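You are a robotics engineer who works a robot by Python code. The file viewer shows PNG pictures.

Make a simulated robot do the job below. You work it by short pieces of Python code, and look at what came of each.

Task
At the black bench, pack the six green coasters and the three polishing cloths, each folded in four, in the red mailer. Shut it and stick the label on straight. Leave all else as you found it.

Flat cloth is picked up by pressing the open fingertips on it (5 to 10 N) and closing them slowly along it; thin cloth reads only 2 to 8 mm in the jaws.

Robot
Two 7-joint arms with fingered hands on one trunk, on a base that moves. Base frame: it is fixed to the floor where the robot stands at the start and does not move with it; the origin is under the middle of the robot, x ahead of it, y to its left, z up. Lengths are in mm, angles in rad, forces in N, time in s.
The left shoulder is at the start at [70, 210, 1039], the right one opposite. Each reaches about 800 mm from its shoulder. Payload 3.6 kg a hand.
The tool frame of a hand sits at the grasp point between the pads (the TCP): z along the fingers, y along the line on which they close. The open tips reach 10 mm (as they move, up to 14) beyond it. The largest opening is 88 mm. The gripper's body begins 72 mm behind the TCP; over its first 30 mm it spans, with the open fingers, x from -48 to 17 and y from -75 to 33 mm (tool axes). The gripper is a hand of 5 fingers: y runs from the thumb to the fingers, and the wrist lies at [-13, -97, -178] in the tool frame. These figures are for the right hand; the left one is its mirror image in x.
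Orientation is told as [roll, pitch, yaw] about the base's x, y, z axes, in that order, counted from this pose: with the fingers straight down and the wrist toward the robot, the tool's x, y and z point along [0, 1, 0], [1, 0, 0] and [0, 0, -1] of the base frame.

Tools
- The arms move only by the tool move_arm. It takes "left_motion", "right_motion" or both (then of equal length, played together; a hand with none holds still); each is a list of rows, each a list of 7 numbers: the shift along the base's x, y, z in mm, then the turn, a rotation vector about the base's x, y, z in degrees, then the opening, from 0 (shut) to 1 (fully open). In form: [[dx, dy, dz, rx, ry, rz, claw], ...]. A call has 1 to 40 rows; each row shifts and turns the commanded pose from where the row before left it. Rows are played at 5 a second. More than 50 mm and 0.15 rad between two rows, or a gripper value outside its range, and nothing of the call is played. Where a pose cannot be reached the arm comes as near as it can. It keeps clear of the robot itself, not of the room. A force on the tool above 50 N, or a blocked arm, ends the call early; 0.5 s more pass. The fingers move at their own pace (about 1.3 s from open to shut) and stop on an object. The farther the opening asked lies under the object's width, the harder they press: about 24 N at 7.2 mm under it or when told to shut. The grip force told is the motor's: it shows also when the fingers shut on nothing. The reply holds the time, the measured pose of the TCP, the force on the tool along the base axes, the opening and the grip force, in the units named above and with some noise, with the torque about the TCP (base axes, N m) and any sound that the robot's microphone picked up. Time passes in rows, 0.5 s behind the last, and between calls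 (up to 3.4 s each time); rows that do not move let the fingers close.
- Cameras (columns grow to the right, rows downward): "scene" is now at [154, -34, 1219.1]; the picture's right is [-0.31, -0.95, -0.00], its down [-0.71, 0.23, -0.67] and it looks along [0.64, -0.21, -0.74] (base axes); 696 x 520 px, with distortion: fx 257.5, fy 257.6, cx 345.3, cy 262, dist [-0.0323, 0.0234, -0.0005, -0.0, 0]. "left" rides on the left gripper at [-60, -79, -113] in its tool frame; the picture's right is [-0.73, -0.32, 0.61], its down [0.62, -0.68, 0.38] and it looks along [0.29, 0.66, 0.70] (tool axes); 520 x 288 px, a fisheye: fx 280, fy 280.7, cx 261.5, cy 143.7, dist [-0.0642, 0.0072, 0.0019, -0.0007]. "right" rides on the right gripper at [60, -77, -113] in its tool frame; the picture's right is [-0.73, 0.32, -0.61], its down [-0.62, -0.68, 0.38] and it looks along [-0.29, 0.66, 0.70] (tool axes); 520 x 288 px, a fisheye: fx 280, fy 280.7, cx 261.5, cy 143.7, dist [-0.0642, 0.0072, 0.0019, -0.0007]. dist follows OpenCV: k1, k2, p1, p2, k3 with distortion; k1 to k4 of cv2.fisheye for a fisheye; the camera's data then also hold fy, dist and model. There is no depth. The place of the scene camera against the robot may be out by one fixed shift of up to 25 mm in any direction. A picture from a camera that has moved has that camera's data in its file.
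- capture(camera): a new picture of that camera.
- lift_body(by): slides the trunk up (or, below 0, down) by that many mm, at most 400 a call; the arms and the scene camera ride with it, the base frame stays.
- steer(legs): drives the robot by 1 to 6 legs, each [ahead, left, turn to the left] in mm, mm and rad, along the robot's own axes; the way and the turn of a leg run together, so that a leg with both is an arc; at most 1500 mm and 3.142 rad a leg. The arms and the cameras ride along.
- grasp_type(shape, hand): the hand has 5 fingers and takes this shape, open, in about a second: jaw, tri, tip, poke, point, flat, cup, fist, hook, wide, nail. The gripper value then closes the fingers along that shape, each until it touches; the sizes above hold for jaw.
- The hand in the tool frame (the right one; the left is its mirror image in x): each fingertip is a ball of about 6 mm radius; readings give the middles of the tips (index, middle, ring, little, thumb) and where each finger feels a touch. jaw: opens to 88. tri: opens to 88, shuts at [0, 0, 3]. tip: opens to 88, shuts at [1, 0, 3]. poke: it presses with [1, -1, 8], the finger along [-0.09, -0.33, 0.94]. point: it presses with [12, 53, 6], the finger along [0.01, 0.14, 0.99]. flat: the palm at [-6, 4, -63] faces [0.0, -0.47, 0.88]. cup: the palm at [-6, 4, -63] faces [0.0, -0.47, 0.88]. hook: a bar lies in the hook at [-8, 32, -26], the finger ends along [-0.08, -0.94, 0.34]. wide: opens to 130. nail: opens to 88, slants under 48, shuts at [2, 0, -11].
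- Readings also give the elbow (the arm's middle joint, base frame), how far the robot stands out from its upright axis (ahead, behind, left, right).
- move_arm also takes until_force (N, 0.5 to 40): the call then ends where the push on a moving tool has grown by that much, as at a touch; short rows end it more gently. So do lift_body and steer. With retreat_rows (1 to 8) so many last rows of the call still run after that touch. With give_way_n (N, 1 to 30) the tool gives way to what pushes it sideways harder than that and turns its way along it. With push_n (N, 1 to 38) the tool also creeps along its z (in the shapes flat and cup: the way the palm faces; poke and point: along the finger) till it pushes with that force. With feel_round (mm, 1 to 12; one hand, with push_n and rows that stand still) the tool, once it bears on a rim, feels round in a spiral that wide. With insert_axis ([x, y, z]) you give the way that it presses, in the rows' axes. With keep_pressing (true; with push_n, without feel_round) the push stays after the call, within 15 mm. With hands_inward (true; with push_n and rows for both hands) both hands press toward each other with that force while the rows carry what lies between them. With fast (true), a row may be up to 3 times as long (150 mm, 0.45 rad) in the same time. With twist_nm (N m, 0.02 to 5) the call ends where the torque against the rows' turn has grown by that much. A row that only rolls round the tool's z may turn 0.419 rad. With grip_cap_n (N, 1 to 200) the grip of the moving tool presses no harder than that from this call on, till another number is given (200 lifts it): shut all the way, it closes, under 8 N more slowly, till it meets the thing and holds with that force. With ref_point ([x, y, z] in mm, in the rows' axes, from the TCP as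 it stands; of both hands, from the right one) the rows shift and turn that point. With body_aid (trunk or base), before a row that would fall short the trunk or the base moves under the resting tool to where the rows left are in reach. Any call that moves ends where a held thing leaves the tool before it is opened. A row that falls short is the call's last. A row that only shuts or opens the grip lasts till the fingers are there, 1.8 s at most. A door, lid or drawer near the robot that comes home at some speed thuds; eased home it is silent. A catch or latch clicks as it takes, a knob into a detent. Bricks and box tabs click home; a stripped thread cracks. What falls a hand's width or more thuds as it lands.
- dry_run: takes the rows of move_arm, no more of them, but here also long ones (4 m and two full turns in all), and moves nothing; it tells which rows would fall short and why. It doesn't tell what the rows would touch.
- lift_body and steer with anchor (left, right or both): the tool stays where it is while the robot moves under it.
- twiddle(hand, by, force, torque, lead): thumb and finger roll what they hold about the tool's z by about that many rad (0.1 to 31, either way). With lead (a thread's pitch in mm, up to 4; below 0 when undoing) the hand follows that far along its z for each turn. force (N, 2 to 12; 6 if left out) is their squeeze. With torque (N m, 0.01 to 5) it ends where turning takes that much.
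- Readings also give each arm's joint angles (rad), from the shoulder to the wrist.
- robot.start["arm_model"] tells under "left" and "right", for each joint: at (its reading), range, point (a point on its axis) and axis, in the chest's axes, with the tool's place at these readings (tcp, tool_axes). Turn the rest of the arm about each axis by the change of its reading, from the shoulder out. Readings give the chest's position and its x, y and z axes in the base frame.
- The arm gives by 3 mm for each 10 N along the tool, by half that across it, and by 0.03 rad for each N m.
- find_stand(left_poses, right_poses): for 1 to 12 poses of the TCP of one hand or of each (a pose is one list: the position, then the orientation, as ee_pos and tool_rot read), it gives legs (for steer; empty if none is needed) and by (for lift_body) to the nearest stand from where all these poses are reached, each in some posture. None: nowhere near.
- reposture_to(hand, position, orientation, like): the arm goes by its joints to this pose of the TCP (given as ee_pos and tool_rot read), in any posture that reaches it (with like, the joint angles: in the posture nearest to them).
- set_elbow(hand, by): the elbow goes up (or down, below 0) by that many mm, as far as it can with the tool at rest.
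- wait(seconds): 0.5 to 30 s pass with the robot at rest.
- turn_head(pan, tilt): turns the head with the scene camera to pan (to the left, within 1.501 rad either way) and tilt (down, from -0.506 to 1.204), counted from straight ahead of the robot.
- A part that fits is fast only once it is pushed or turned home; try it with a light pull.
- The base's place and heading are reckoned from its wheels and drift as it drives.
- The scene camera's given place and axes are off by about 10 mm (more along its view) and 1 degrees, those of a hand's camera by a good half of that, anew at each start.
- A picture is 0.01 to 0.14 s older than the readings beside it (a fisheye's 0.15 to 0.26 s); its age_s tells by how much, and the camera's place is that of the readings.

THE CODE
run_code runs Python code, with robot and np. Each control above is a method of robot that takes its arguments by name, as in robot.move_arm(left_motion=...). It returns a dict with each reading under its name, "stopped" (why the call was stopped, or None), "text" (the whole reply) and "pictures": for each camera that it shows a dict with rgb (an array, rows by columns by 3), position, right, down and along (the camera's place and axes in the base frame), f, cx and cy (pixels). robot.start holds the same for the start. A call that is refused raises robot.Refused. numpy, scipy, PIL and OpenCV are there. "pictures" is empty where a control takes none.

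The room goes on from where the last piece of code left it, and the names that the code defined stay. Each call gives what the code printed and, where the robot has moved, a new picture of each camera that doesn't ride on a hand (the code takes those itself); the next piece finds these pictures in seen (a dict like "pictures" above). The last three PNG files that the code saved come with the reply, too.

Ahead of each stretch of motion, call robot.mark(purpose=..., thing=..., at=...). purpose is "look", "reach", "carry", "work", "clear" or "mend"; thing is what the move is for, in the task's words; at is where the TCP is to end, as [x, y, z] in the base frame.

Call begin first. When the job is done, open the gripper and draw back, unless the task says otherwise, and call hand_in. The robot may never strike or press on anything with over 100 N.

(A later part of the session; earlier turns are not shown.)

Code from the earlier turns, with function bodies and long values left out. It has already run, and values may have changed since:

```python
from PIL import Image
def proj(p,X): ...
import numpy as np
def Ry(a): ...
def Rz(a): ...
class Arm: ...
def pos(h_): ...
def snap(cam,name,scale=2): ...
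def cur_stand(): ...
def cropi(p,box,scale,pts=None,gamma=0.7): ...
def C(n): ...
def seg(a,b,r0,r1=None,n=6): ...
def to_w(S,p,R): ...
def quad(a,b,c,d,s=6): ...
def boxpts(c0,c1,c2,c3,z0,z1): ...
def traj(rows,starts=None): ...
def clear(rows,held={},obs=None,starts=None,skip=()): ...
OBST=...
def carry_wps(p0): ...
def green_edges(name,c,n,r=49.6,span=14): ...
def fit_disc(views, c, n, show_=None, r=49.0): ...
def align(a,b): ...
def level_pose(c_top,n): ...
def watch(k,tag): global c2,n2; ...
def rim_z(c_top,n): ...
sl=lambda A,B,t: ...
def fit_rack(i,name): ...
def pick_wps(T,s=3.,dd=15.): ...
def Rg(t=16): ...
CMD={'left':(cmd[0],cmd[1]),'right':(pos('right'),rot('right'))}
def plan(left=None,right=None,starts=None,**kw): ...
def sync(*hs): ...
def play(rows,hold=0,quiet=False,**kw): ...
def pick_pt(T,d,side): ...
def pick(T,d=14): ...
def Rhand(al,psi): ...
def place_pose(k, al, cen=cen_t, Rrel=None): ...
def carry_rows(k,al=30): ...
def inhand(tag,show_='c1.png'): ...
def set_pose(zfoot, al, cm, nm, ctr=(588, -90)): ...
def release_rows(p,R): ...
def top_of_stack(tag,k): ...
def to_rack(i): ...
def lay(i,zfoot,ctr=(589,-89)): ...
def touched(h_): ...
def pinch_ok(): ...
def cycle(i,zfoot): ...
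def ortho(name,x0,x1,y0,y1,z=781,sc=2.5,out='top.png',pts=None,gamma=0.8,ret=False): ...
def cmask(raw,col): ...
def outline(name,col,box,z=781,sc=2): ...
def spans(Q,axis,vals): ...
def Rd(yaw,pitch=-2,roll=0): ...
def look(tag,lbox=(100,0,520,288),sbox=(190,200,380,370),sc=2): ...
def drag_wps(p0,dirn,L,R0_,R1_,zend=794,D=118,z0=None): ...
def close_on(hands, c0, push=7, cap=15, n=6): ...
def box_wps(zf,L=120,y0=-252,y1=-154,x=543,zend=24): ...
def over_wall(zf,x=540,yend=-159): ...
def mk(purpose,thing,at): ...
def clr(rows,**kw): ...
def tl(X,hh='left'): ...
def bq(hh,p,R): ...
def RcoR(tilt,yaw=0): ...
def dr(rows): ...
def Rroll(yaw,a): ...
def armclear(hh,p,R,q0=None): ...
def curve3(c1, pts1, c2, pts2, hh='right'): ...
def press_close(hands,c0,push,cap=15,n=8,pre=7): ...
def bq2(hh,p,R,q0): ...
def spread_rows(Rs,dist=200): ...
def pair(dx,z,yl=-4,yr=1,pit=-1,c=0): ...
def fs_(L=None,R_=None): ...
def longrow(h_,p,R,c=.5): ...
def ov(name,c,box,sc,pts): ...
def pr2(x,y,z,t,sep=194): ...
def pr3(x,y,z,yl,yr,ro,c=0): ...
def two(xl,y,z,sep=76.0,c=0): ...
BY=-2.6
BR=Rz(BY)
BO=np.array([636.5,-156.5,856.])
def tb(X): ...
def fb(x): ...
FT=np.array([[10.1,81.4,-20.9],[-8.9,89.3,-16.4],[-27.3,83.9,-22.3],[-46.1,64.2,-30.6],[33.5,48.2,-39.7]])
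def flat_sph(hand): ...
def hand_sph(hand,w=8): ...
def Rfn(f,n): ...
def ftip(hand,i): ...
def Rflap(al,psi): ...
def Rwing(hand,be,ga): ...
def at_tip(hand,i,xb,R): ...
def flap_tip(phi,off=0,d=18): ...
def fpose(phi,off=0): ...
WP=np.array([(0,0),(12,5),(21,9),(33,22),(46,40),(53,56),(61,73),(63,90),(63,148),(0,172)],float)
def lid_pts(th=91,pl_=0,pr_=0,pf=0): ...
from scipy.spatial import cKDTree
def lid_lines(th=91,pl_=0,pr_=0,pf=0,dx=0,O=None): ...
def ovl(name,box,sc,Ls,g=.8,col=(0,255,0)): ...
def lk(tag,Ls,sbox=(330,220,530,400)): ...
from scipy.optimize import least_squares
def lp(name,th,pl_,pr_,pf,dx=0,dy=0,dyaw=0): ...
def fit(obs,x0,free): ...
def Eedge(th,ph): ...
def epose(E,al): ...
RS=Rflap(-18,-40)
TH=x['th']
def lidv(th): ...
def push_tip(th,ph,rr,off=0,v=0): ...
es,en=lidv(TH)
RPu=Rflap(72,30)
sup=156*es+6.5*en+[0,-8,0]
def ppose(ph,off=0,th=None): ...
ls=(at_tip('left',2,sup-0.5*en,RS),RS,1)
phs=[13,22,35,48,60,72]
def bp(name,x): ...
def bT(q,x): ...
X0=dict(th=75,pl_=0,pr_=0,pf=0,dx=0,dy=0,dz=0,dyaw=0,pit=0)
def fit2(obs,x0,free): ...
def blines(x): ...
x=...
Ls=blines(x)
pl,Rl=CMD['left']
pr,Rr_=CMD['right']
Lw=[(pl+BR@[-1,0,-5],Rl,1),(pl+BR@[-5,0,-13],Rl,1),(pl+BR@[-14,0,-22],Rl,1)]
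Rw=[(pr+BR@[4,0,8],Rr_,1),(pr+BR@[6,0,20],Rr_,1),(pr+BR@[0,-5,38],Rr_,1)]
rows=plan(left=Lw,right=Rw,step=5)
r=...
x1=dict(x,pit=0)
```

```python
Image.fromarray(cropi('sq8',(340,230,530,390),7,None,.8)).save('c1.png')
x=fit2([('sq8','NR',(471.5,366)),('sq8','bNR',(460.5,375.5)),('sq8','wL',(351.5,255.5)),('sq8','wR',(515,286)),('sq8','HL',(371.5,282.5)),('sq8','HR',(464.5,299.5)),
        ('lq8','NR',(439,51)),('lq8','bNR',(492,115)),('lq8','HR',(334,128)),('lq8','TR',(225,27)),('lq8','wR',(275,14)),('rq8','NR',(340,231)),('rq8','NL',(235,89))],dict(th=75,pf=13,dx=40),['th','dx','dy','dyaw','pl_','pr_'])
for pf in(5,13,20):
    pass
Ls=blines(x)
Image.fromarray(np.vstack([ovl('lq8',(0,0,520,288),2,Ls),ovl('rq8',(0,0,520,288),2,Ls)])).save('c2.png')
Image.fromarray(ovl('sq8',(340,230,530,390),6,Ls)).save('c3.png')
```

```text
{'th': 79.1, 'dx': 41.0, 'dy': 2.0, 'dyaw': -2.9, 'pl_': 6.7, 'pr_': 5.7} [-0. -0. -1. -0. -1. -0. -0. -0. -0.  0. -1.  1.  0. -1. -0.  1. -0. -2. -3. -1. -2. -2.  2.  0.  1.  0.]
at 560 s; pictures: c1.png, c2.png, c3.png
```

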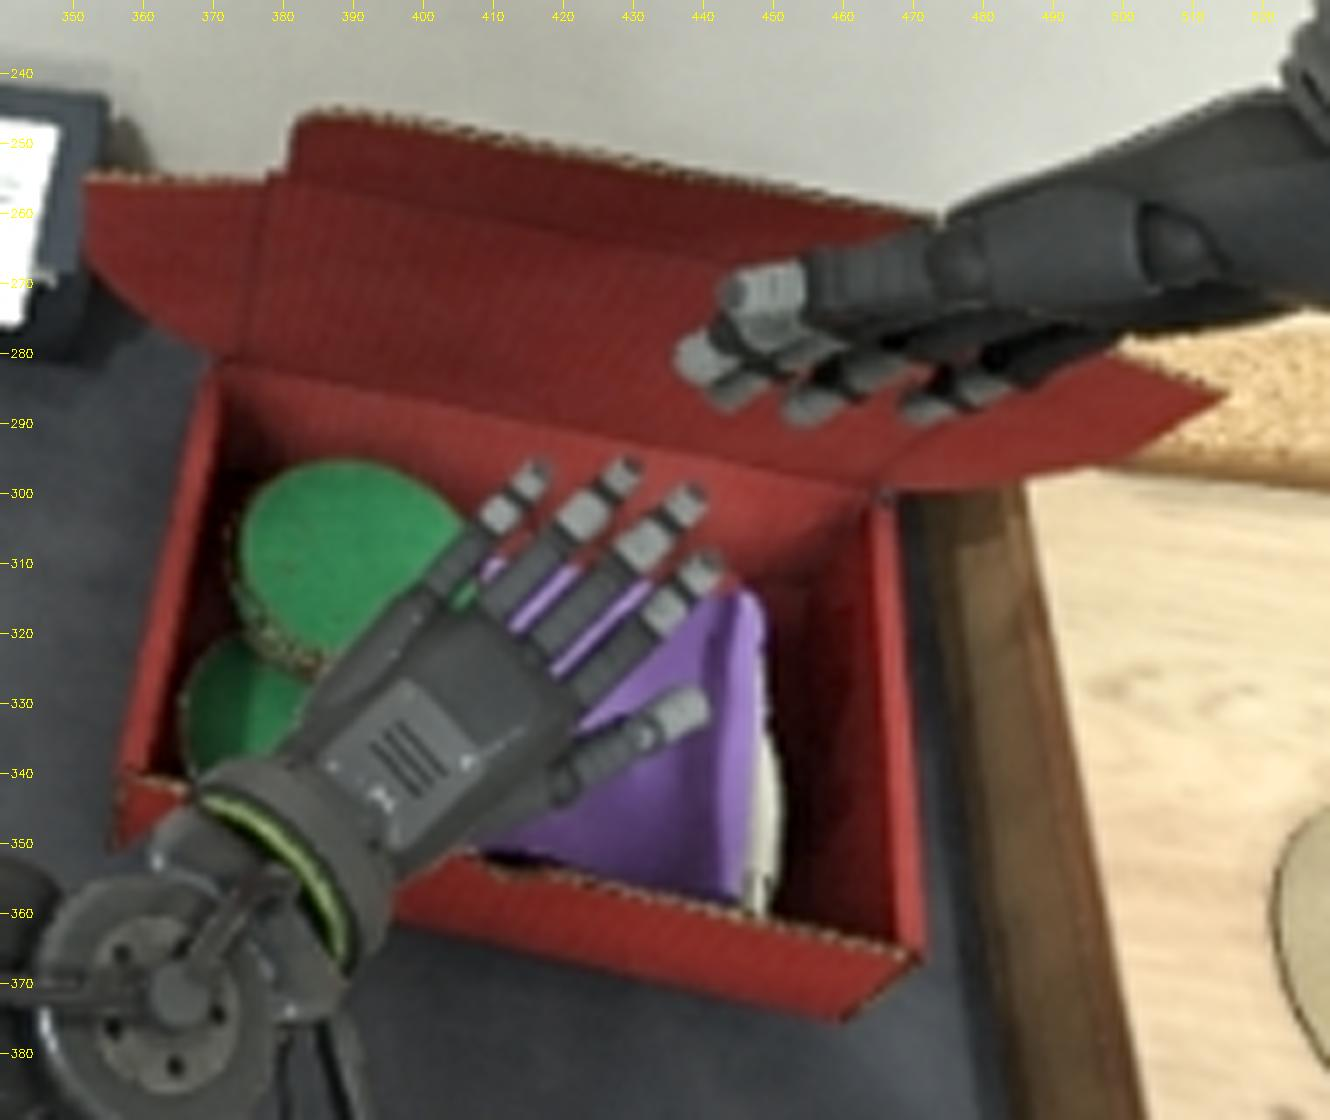

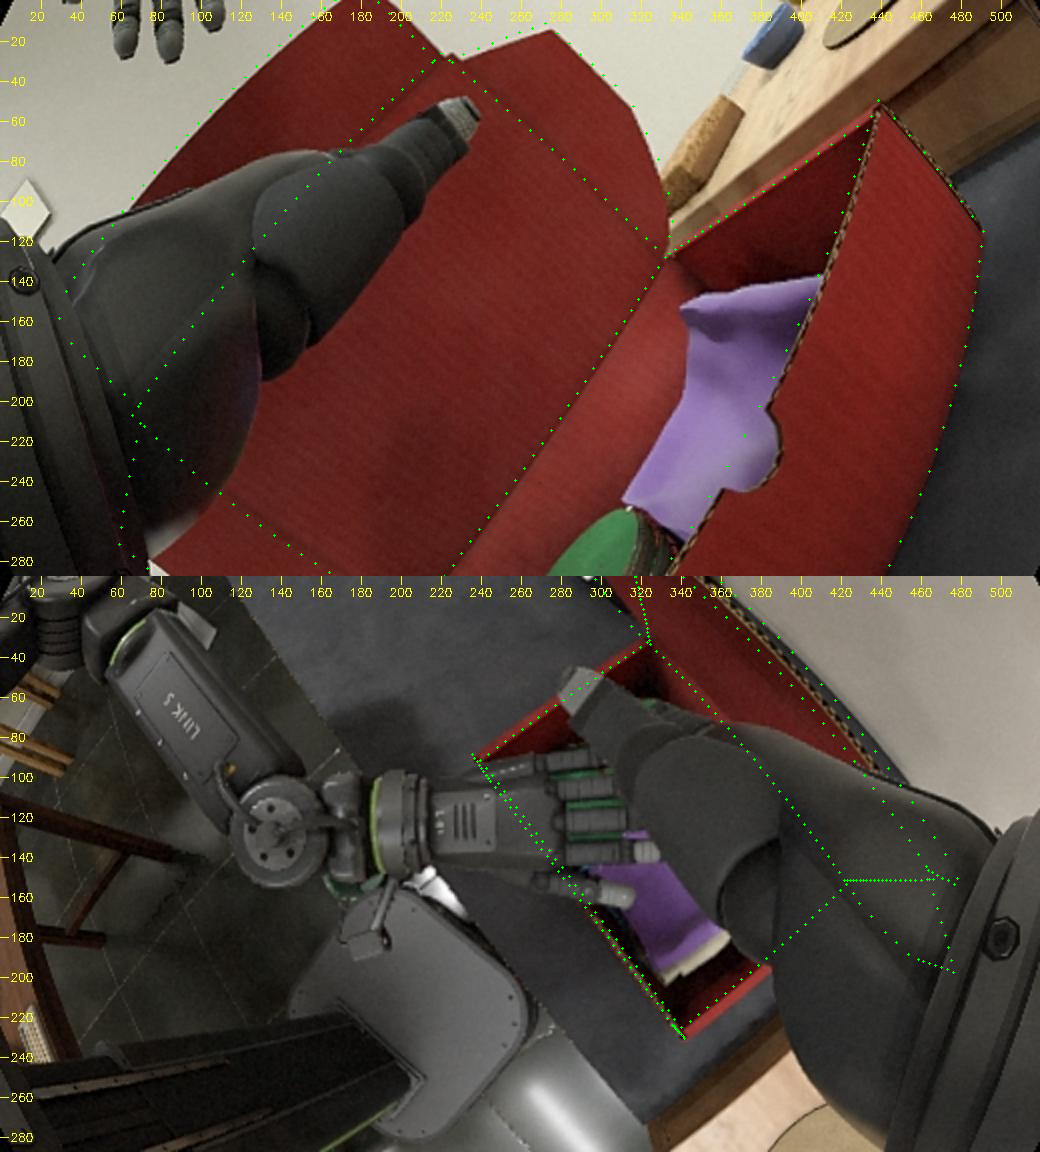

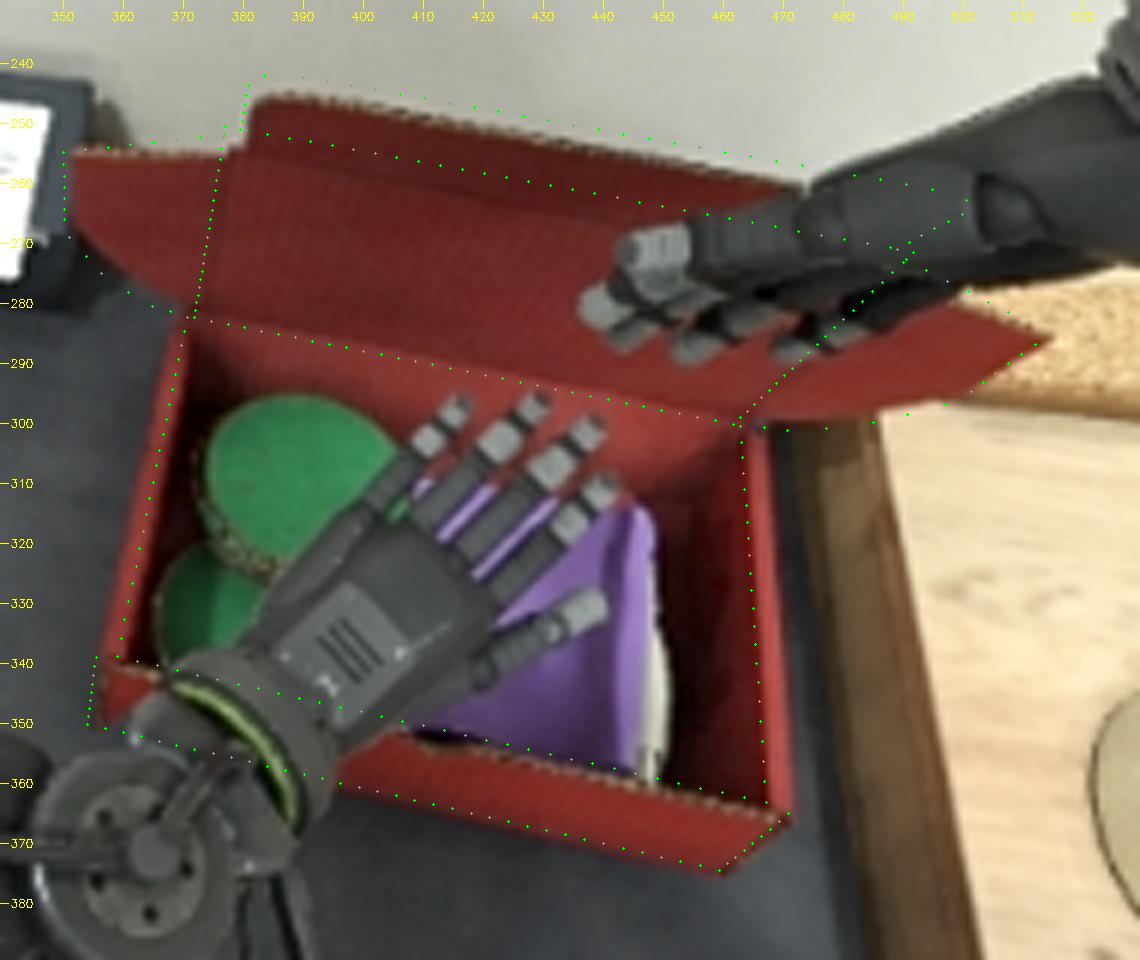

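```python
x=fit2([('sq8','NR',(471.5,366)),('sq8','bNR',(460.5,375.5)),('sq8','wL',(351.5,255.5)),('sq8','wR',(515,286)),('sq8','HL',(371.5,282.5)),('sq8','HR',(464.5,299.5)),('sq8','TL',(378,254.5)),('sq8','fL',(382.5,246.5)),('sq8','NL',(356.5,339.5)),
        ('lq8','NR',(439,51)),('lq8','bNR',(492,115)),('lq8','HR',(334,128)),('lq8','TR',(225,27)),('lq8','wR',(275,14)),('rq8','NR',(340,231)),('rq8','NL',(235,89))],dict(th=75,pf=13,dx=40),['th','pf','dx','dy','dyaw','pl_','pr_'])
def setbox(x):
    global BO,BR,BY
    O=bT(np.zeros(3),x);BY=BY+x['dyaw'];BO=O;BR=Rz(BY);x.update(dx=0,dy=0,dyaw=0)
    W_=np.vstack([quad([*a,-76],[*b,-76],[*b,0],[*a,0],5) for a,b in(((-180,140),(-180,-140)),((-180,-140),(2,-140)),((2,-140),(2,140)),((2,140),(-180,140)),((-180,132),(0,132)),((-180,-132),(0,-132)))])
    OBST['box']=cKDTree(W_@BR.T+BO);OBST['lid']=cKDTree(lid_pts(x['th'],x['pl_'],x['pr_'],x['pf']));print('box',BO.round(1),round(BY,1))
setbox(x);st=cur_stand();sync()
TH,PF=x['th'],x['pf']
def in_tip(th,ph,rr,off,v):
    es,en=lidv(th);f=np.radians(ph);ef=np.cos(f)*es+np.sin(f)*en;N=np.sin(f)*es-np.cos(f)*en
    return 178*es+rr*ef-(6.2+off)*N+[0,v,0]
RA=Rflap(-7,-30);cA=np.array([17,42,-47.])
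pl,Rl=CMD['left'];pr,Rr_=CMD['right']
RWr=Rwing('right',45,50);sbR=at_tip('right',0,(15,-232,150),RWr)
VA=-10
Lw=[(at_tip('left',2,(-92,VA-5,175),sl(Rl,RA,.5)),sl(Rl,RA,.5),1),(at_tip('left',2,in_tip(TH,PF,53,7,VA),RA),RA,1)]
Rw=[(at_tip('right',1,(-85,-140,235),sl(Rr_,RWr,.4)),sl(Rr_,RWr,.4),1),(sbR,RWr,1)]
rows=plan(left=Lw,right=Rw,step=24,rstep=7)
ok=dr(rows);d_=clear(rows)
print([bq('left',fb(E)-RA@cA,RA) for E in[(0,VA,245),(0,VA,170)]],bq('right',sbR,RWr))
```

```text
{'th': 77.4, 'pf': 14.8, 'dx': 40.9, 'dy': 1.9, 'dyaw': -2.8, 'pl_': 2.0, 'pr_': 2.0} [ 0. -0. -0. -1. -1. -0. -0. -0. -0.  0. -1.  1. -2. -2.  1.  0. -0.  0.  0. -0. -1.  1. -0. -1. -2. -3. -2. -2.  3.  0.  1.  1.]
box [ 676.8 -165.2  856. ] -5.4
14 every row is in reach
   near ('left', 'lid') 9 mm at row 14 [601.0, -168.0, 1071.0]
   near ('right', 'lid') 18 mm at row 6 [574.0, -282.0, 1091.0]
[(0.36, [1.22, -0.04, -1.65, 1.41, 0.04, -0.72, 1.3]), (0.33, [0.98, -0.07, -1.56, 1.23, -0.18, -0.59, 1.25])] (0.14, [0.24, 1.39, -0.38, 1.32, 2.25, -1.28, 0.51])
at 560 s; pictures: scene
```

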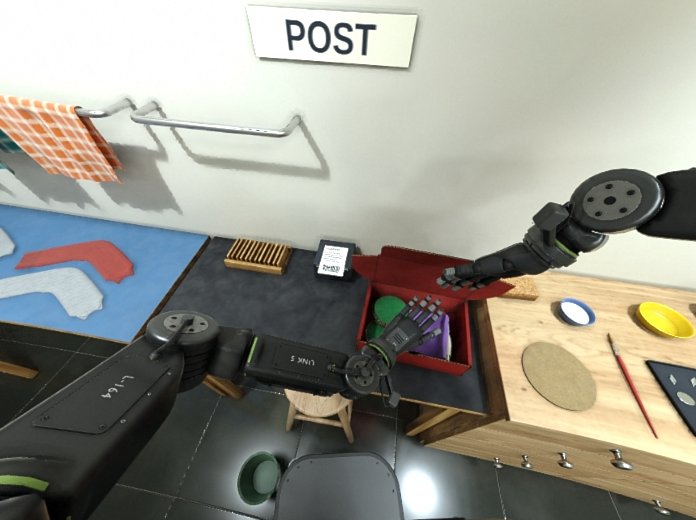

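```python
RWr=Rwing('right',32,45);sbR=at_tip('right',0,(5,-228,140),RWr);print(bq('right',sbR,RWr))
Lw=[(at_tip('left',2,(-92,VA-5,175),sl(Rl,RA,.5)),sl(Rl,RA,.5),1),(at_tip('left',2,in_tip(TH,PF,53,7,VA),RA),RA,1)]
Rw=[(at_tip('right',1,(-85,-150,235),sl(Rr_,RWr,.4)),sl(Rr_,RWr,.4),1),(sbR,RWr,1)]
r1=plan(left=Lw,right=Rw,step=26,rstep=7.5)
L2=[(at_tip('left',2,in_tip(t_,PF,53,0,VA),RA),RA,1) for t_ in(80,88,98)]+[(at_tip('left',2,in_tip(96,PF,66,8,VA),RA),RA,1),(at_tip('left',2,in_tip(95,PF,86,8,VA),RA),RA,1)]
r2=plan(left=L2,right=[(sbR,RWr,1)]*5,starts={'left':Lw[-1],'right':Rw[-1]},step=11)
rows={k:r1[k]+r2[k] for k in r1}
ok=dr(rows);d_=clear(r1)
if ok:
    mk('work','red mailer lid',L2[-1][0])
    r=play(rows,hold=1)
    lk('q9',blines(dict(x,th=96)),sbox=(330,200,550,400))
```

```text
(0.31, [-0.38, 1.18, 0.35, 1.58, 2.01, -1.1, 0.75])
27 every row is in reach
   near ('left', 'lid') 9 mm at row 13 [601.0, -168.0, 1071.0]
   near ('right', 'lid') 20 mm at row 11 [634.0, -374.0, 1013.0]
t 566.3 stopped: None
  left [603.5, -160.4, 1047.9] [0.072, -0.597, -0.653] F [0.8, -0.4, -0.5] w 0.0 gf 0.1 q [1.26, 0.09, -1.7, 1.74, -0.0, -0.93, 1.38] elb [413.0, 238.0, 1180.0]
  right [589.8, -365.2, 1032.3] [1.124, 0.674, -0.187] F [-0.4, 0.9, -2.4] w 0.0 gf 0.0 q [0.36, 1.66, -0.88, 1.6, 2.72, -0.75, 0.34] elb [267.0, -525.0, 1289.0]
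  ! left joints allow a turn about the tool's z of: [2.094, -0.698]
  ! right joints allow a turn about the tool's z of: [0.873, 0.0]
at 566 s; pictures: scene, c2.png, c1.png
```

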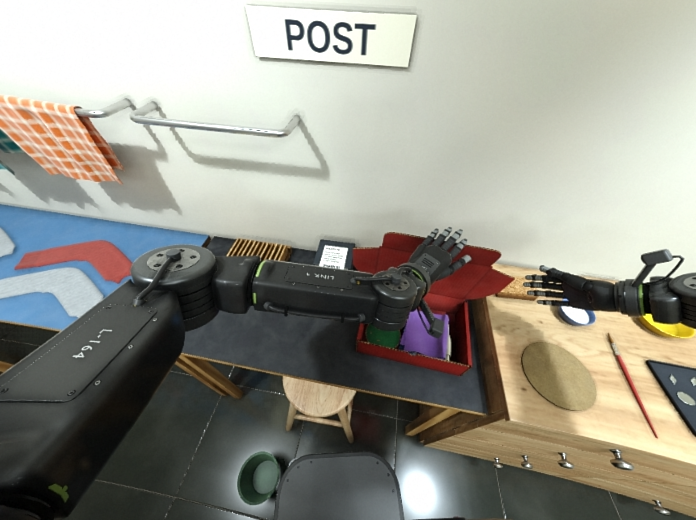

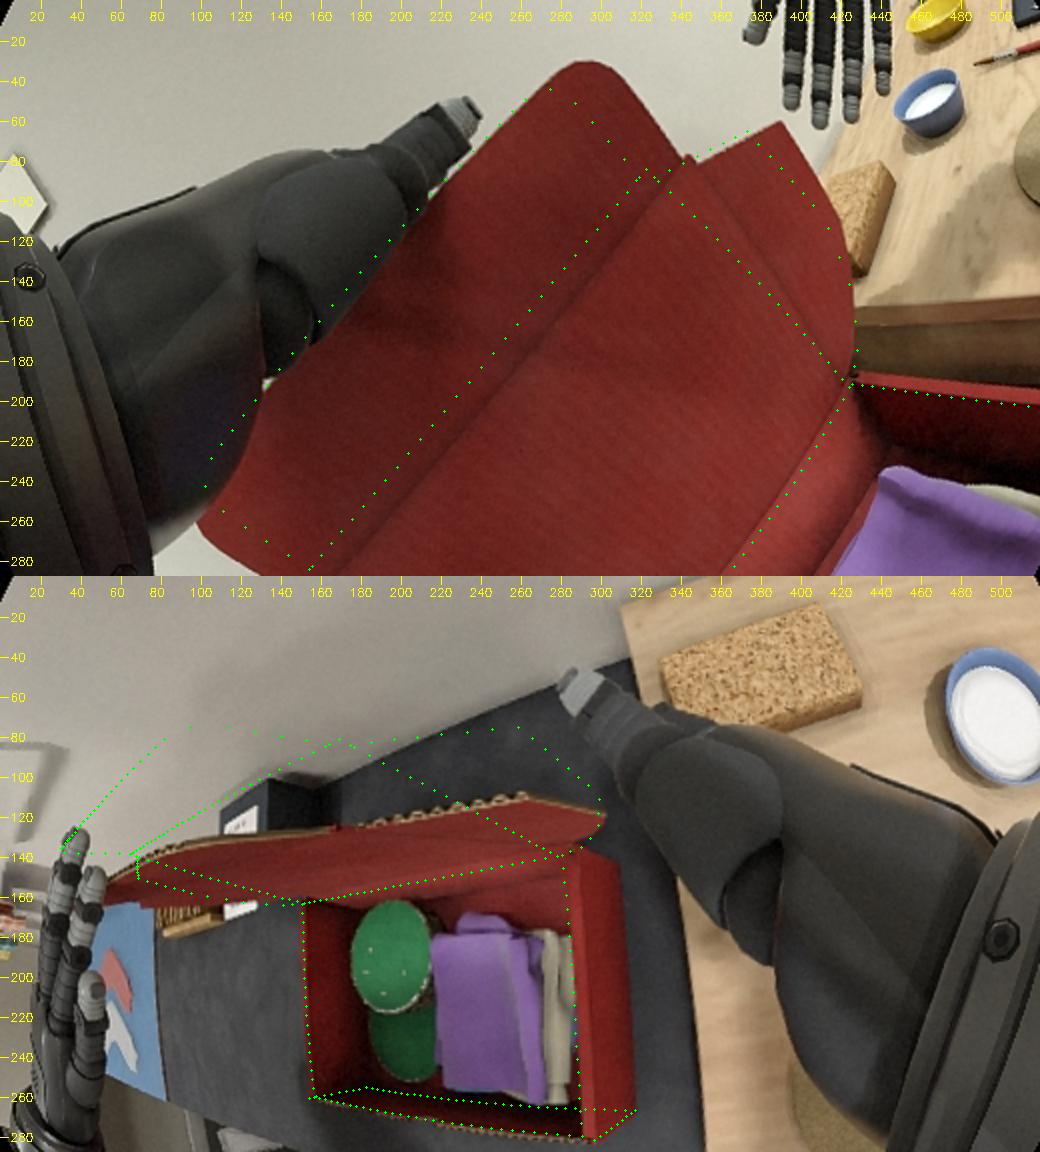

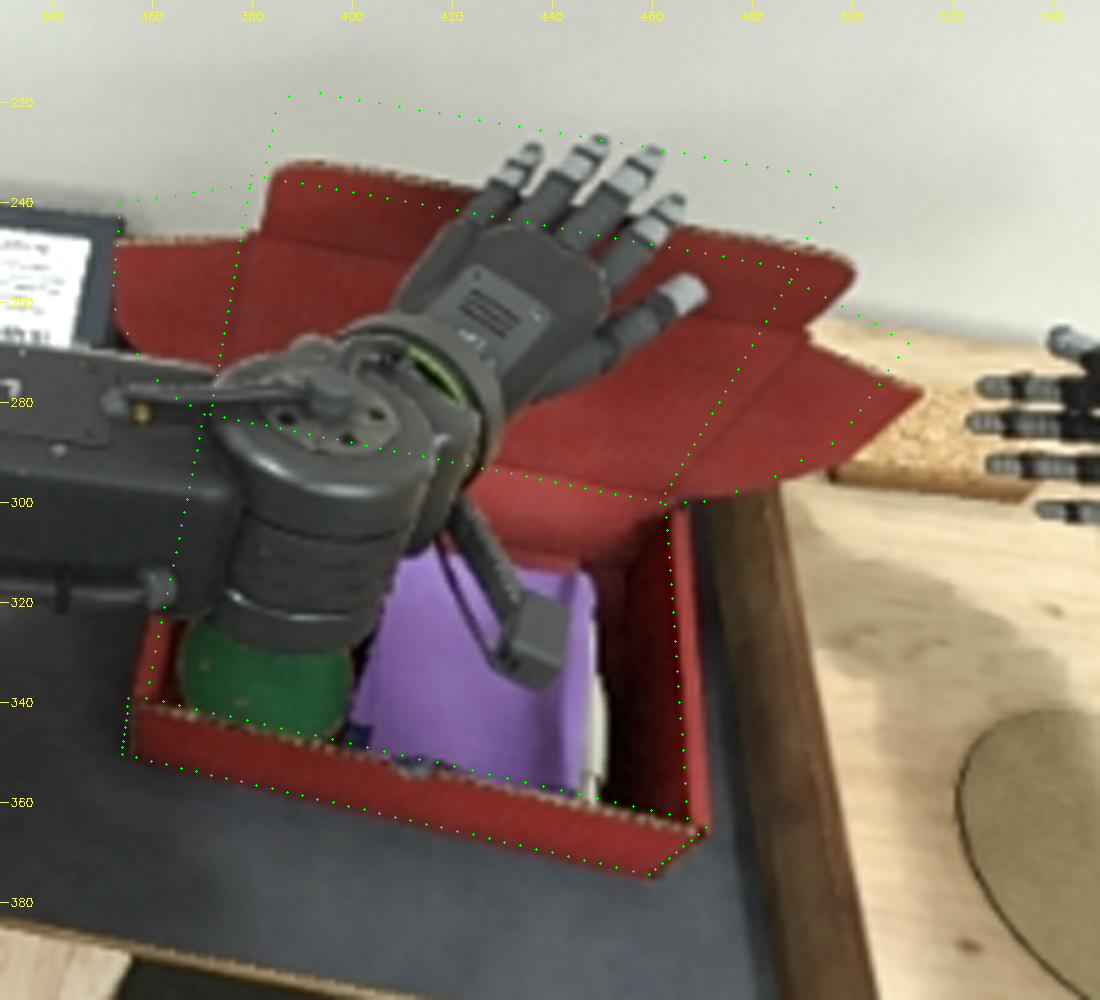

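```python
x=fit2([('sq9','wL',(352.5,248.3)),('sq9','wR',(514,278)),('sq9','TL',(378.5,246)),('sq9','fL',(384.5,234)),('sq9','fR',(500,252.5)),('sq9','NR',(471.5,366)),('sq9','NL',(356.5,339.5)),
        ('lq9','TR',(343,77)),('lq9','wR',(389,60)),('lq9','fR',(296,30)),('rq9','wR',(262,111)),('rq9','TR',(167,126))],x,['th','pf','pl_','pr_'])
def Ee(th,ph,v=VA):
    es,en=lidv(th);f=np.radians(ph);return 178*es+66*(np.cos(f)*es+np.sin(f)*en)+[1.5,v,0]
E0=Ee(x['th'],x['pf']);print(E0)
pl=CMD['left'][0];print('hand pt',tb(pl+RA@cA))
def ep(xx,z): return (fb([xx,VA+8,z])-RA@cA,RA,1)
Lw=[ep(E0[0],E0[2]+5),ep(E0[0]+3,E0[2]-1),ep(-18,239.5),ep(-6,236),ep(-2,224),ep(-2,208)]
rows=plan(left=Lw,step=6)
print(np.array(rows['left_motion'])[:,:3].round(1).tolist());dr(rows)
```

```text
{'th': 84.5, 'pf': 12.0, 'pl_': -0.6, 'pr_': -0.6} [-1. -0. -0. -1. -1. -1.  1. -0. -0.  1. -0. -0. -1.  0.  0. -2. -0. -0. -1. -2.  0.  0.  2. -0.]
[-35.26 -10.   240.15]
hand pt [-60.24   5.38 255.93]
[[2.8, -1.2, -1.2], [4.9, -2.2, -1.8], [5.5, -2.5, -1.9], [5.1, -2.1, -2.1], [4.4, -1.4, -2.5], [3.0, -0.4, -4.7], [3.3, -0.3, -2.5], [5.9, -0.6, 0.2], [6.3, -0.6, 0.1], [6.2, -0.6, -0.9], [5.3, -0.5, -2.1], [2.7, -0.3, -3.9], [1.7, -0.2, -6.3], [0.2, -0.0, -5.8], [0.0, 0.0, -5.8], [0.0, 0.0, -4.4], [0.0, 0.0, -2.3]]
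17 every row is in reach
at 566 s; pictures: scene
```

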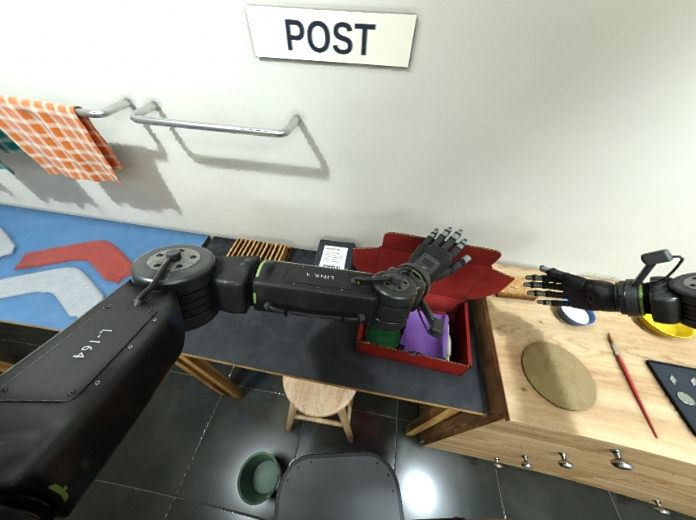

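```python
mk('work','red mailer tuck flap',Lw[-1][0])
r=play(rows,hold=1,until_force=36)
print([l for l in r['text'].split('\n') if 'touch' in l or 'sound' in l])
lk('q10',blines(dict(x,th=104,pf=65)),sbox=(330,200,550,400))
```

```text
left is off its command by [-0.05 -0.76  2.89]
t 570.9 stopped: None
  left [660.2, -173.7, 1003.5] [0.07, -0.609, -0.653] F [-0.9, 0.8, 7.7] w 0.0 gf 0.1 q [1.17, -0.02, -1.69, 1.38, -0.1, -0.68, 1.41] elb [408.0, 204.0, 1158.0]
  ! left_touch: [[-11.4, 71.2, -25.0], [8.8, 61.6, -29.5], -, -, -]
  ! left joints allow a turn about the tool's z of: [1.745, -1.047]
['left_touch: [[-11.4, 71.2, -25.0], [8.8, 61.6, -29.5], -, -, -]']
at 571 s; pictures: scene, c2.png, c1.png
```

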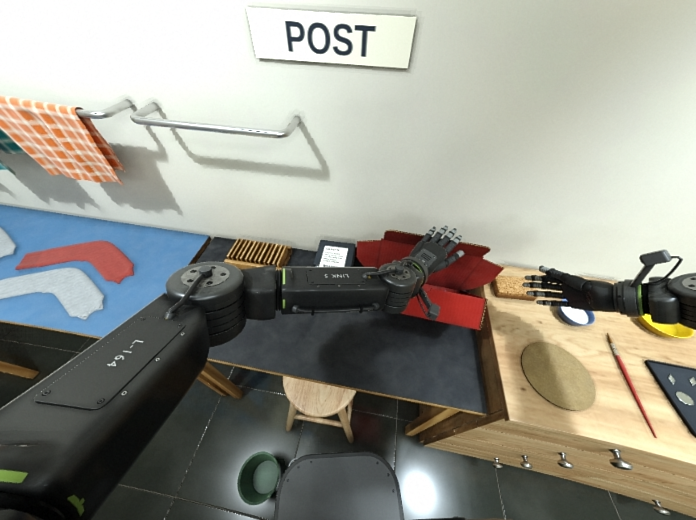

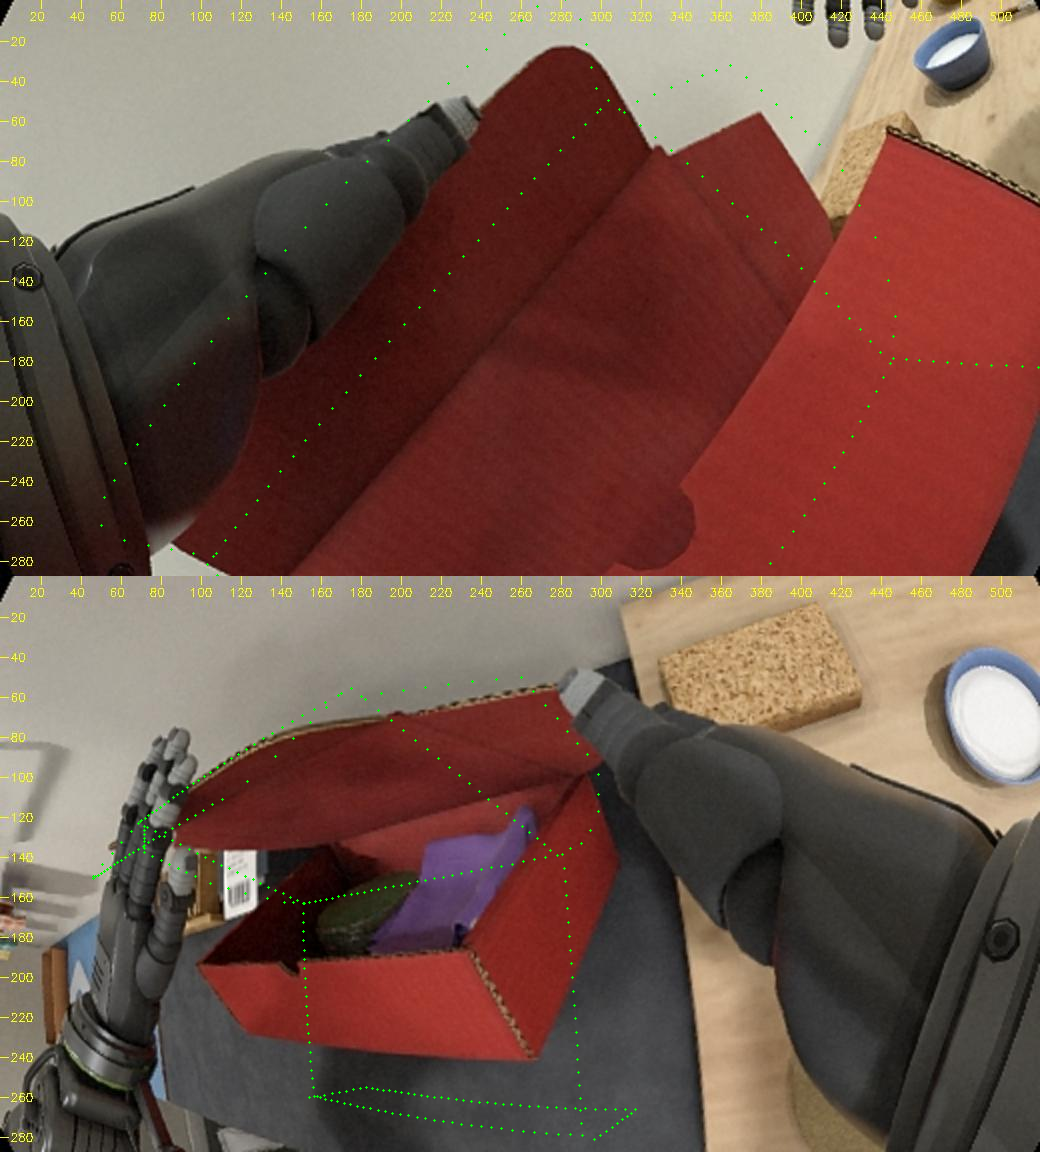

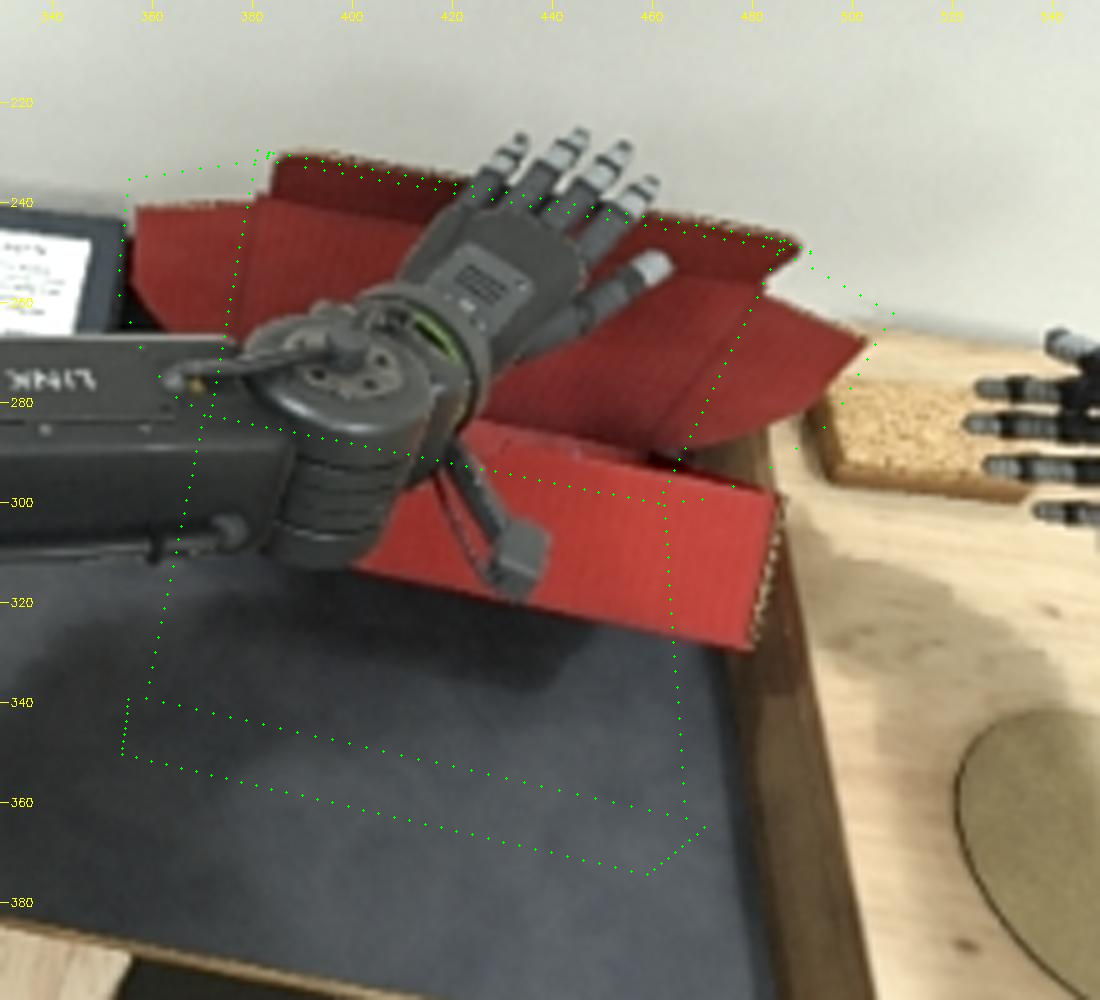

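```python
import inspect
print(pos('left'), CMD['left'][0] if 'left' in CMD else None)
print(ep(-2,208), ep(-2,224), ep(-6,236), ep(-18,239.5), ep(-32,239), ep(-35,246))
```

```text
[ 660.2 -173.7 1003.5] [ 660.25 -172.94 1000.61]
(array([ 660.25, -172.93, 1000.61]), array([[ 0.58,  0.66,  0.49],
       [ 0.82, -0.5 , -0.28],
       [ 0.06,  0.56, -0.83]]), 1) (array([ 660.25, -172.93, 1016.61]), array([[ 0.58,  0.66,  0.49],
       [ 0.82, -0.5 , -0.28],
       [ 0.06,  0.56, -0.83]]), 1) (array([ 656.27, -172.56, 1028.61]), array([[ 0.58,  0.66,  0.49],
       [ 0.82, -0.5 , -0.28],
       [ 0.06,  0.56, -0.83]]), 1) (array([ 644.32, -171.43, 1032.11]), array([[ 0.58,  0.66,  0.49],
       [ 0.82, -0.5 , -0.28],
       [ 0.06,  0.56, -0.83]]), 1) (array([ 630.38, -170.12, 1031.61]), array([[ 0.58,  0.66,  0.49],
       [ 0.82, -0.5 , -0.28],
       [ 0.06,  0.56, -0.83]]), 1) (array([ 627.4 , -169.84, 1038.61]), array([[ 0.58,  0.66,  0.49],
       [ 0.82, -0.5 , -0.28],
       [ 0.06,  0.56, -0.83]]), 1)
at 571 s; pictures: none, as the robot has not moved
```

```python
mk('mend','red mailer',ep(-32,239)[0])
rows=plan(left=[ep(-2,224),ep(-6,236),ep(-18,239.5),ep(-32,239)],step=2.5)
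print(len(rows['left_motion']))
r=play(rows,hold=2)
print(r['text'][-900:])
snap('left','lE1',0);snap('right','rE1',0);snap('scene','sE1',0)
Image.fromarray(np.vstack([cropi('lE1',(0,0,520,288),2,None,1),cropi('rE1',(0,0,520,288),2,None,1)])).save('c2.png') if False else None
print(X0)
```

```text
24
   left is off its command by [-0.18 -0.98  2.89]
t 576.6 stopped: None
  left [630.2, -171.1, 1034.5] [0.07, -0.613, -0.653] F [-1.2, 1.0, 8.2] w 80.5 gf 0.0 q [1.23, 0.03, -1.69, 1.58, -0.04, -0.82, 1.39] elb [412.0, 221.0, 1171.0]
  ! left_mean force: [-1.52, 1.07, 7.99]
  ! left_touch: [[-9.3, 70.1, -27.8], -, -, [44.4, 44.3, -41.8], -]
  ! right_mean force: [-0.34, 0.48, -2.01]
  ! left joints allow a turn about the tool's z of: [2.094, -0.873]
, -1.693, 1.576, -0.04, -0.819, 1.391]
left_elbow: [412.0, 221.0, 1171.0]
right_ee_pos: [589.0, -365.1, 1032.7]
right_tool_rot: [1.124, 0.672, -0.187]
right_force: [0.0, 0.4, -1.6]
right_mean force: [-0.34, 0.48, -2.01]
right_torque: [0.14, -0.07, -0.13]
right_grip_width: 0.0
right_grip_force: 0.1
right_shape: flat
right_fingertips: [[9.8, 81.0, -21.5], [-8.9, 89.0, -16.7], [-27.8, 81.5, -20.3], [-46.9, 64.2, -30.1], [34.2, 47.5, -39.2]]
right_joint angles: [0.363, 1.655, -0.883, 1.599, 2.717, -0.756, 0.34]
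right_elbow: [267.0, -525.0, 1289.0]
left joints allow a turn about the tool's z of: [2.094, -0.873]
trunk travel left (down, up): [-815.0, 125.0]
robot x, y, heading: [92.3, -27.4, 0.173]
stands out: [570.0, 270.0, 270.0, 620.0]
chest position: [94.4, -31.2, 1279.0]
chest axes: [[0.985, 0.1728, -0.001], [-0.1728, 0.985, 0.0016], [0.0013, -0.0014, 1.0]]
head pan, tilt: [-0.051, 0.881]
{'th': 75, 'pl_': 0, 'pr_': 0, 'pf': 0, 'dx': 0, 'dy': 0, 'dz': 0, 'dyaw': 0, 'pit': 0}
at 577 s; pictures: scene
```

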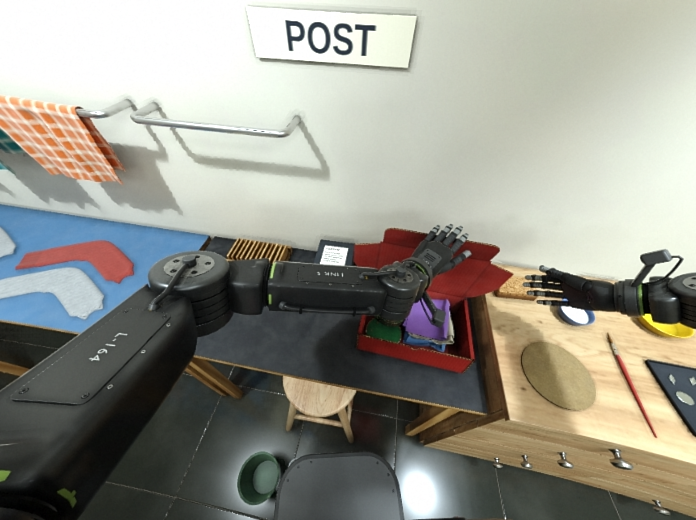

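```python
x=dict(X0);x.update(th=80,pf=20)
lk('E1',blines(x))
```

```text
at 577 s; pictures: c2.png, c1.png
```

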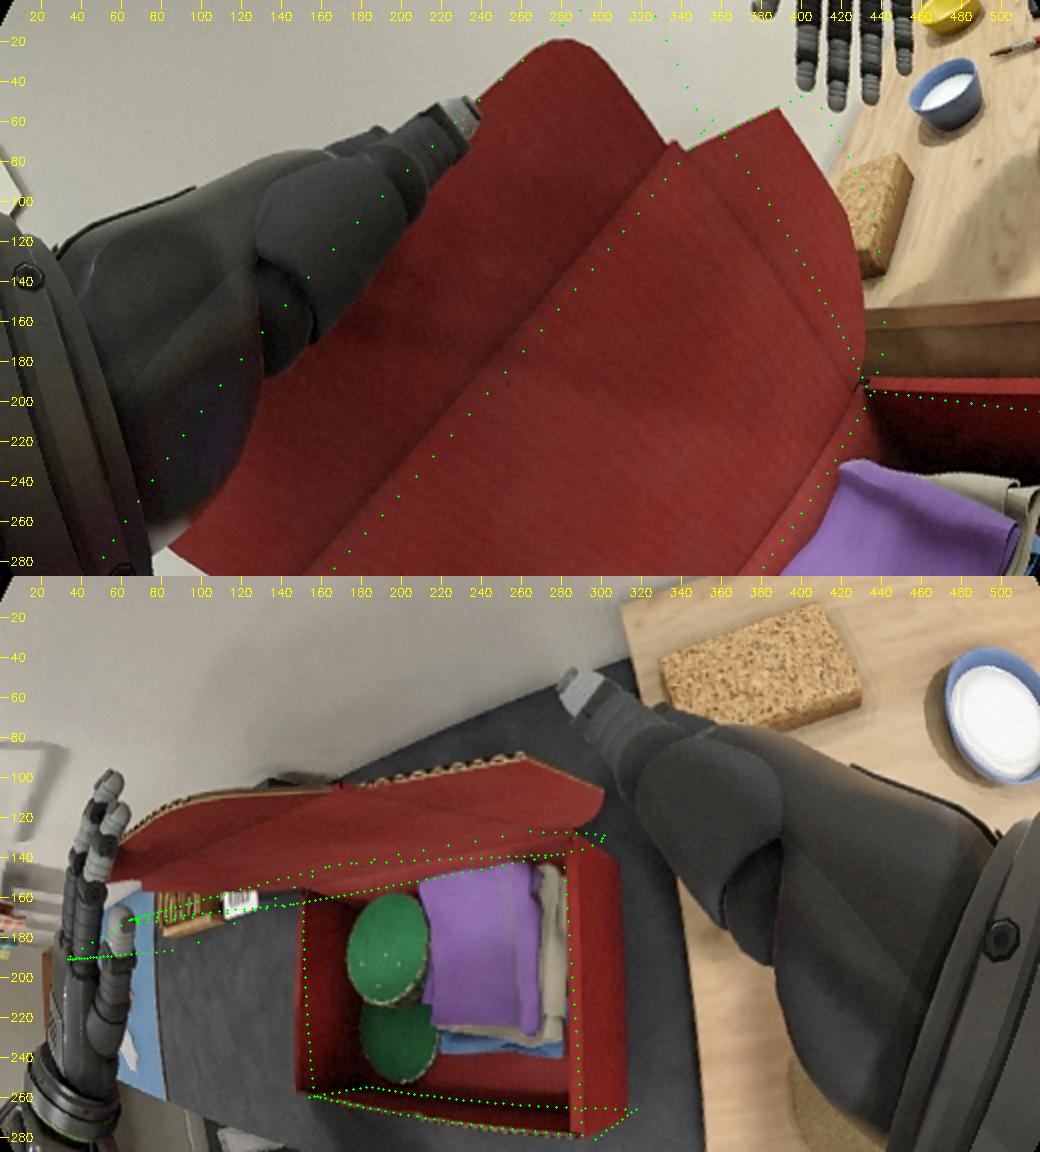

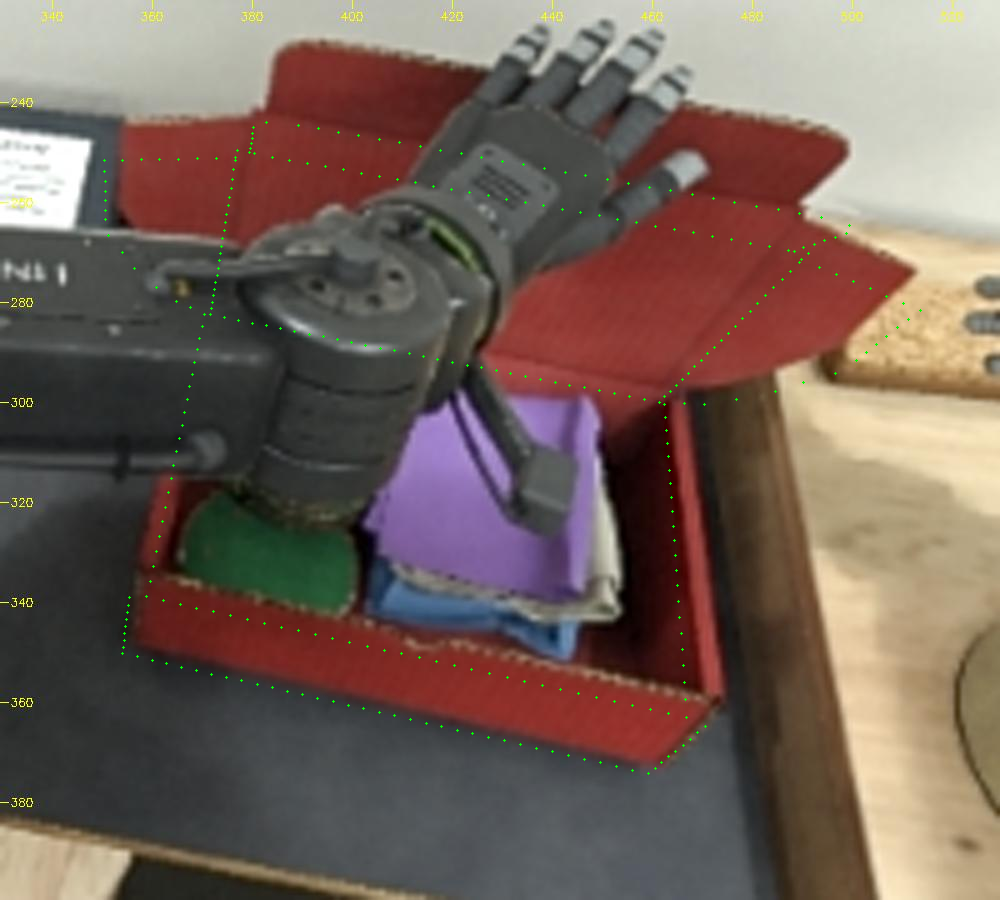

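```python
obs=[('sE1','NL',(357.3,333.8)),('sE1','NR',(474,359)),('sE1','bNR',(459.5,373.6)),('sE1','bNL',(356.5,348.5)),('sE1','HR',(463,299.5)),('sE1','TR',(490.5,261)),('sE1','TL',(380,241.5)),('sE1','wR',(512.5,273.5)),('sE1','fR',(498.5,248)),('sE1','fL',(386.5,229)),
('lE1','TR',(336,70.5)),('lE1','wR',(388.5,53.5)),('lE1','HR',(432,190)),('lE1','fR',(282,19.5)),
('rE1','wR',(261,88.5)),('rE1','TR',(170,104)),('rE1','NL',(147.5,256))]
x=fit2(obs,dict(th=88,pf=15),['th','pr_','pf','dx','dy','dyaw'])
x2=fit2(obs,dict(th=88,pf=15),['th','pr_','pf','dx','dy','dyaw','pit'])
Image.fromarray(np.vstack([ovl('lE1',(0,0,520,288),2,blines(x)),ovl('rE1',(0,0,520,288),2,blines(x))])).save('c2.png')
Image.fromarray(ovl('sE1',(330,220,530,400),5,blines(x))).save('c1.png')
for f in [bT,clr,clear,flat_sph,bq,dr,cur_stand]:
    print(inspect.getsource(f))
print(FT, cA, WP)
```

```text
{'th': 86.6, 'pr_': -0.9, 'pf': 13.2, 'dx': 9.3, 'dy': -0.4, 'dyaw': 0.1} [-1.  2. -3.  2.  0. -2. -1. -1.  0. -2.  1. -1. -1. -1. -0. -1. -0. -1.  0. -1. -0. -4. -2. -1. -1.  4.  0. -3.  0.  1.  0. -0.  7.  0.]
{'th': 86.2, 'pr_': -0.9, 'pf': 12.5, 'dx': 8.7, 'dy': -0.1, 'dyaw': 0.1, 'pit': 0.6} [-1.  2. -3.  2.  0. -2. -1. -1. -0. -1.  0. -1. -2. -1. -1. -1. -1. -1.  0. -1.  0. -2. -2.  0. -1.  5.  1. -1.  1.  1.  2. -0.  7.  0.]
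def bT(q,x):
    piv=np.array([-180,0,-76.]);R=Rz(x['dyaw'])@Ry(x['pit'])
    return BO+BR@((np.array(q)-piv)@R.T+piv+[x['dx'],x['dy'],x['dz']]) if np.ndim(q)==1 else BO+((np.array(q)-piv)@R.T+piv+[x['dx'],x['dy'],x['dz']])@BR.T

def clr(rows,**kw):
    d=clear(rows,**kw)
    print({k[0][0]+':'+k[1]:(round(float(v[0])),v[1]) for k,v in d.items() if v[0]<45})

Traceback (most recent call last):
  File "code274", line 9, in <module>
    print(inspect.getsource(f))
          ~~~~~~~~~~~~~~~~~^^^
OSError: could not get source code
at 577 s; pictures: c2.png, c1.png
```

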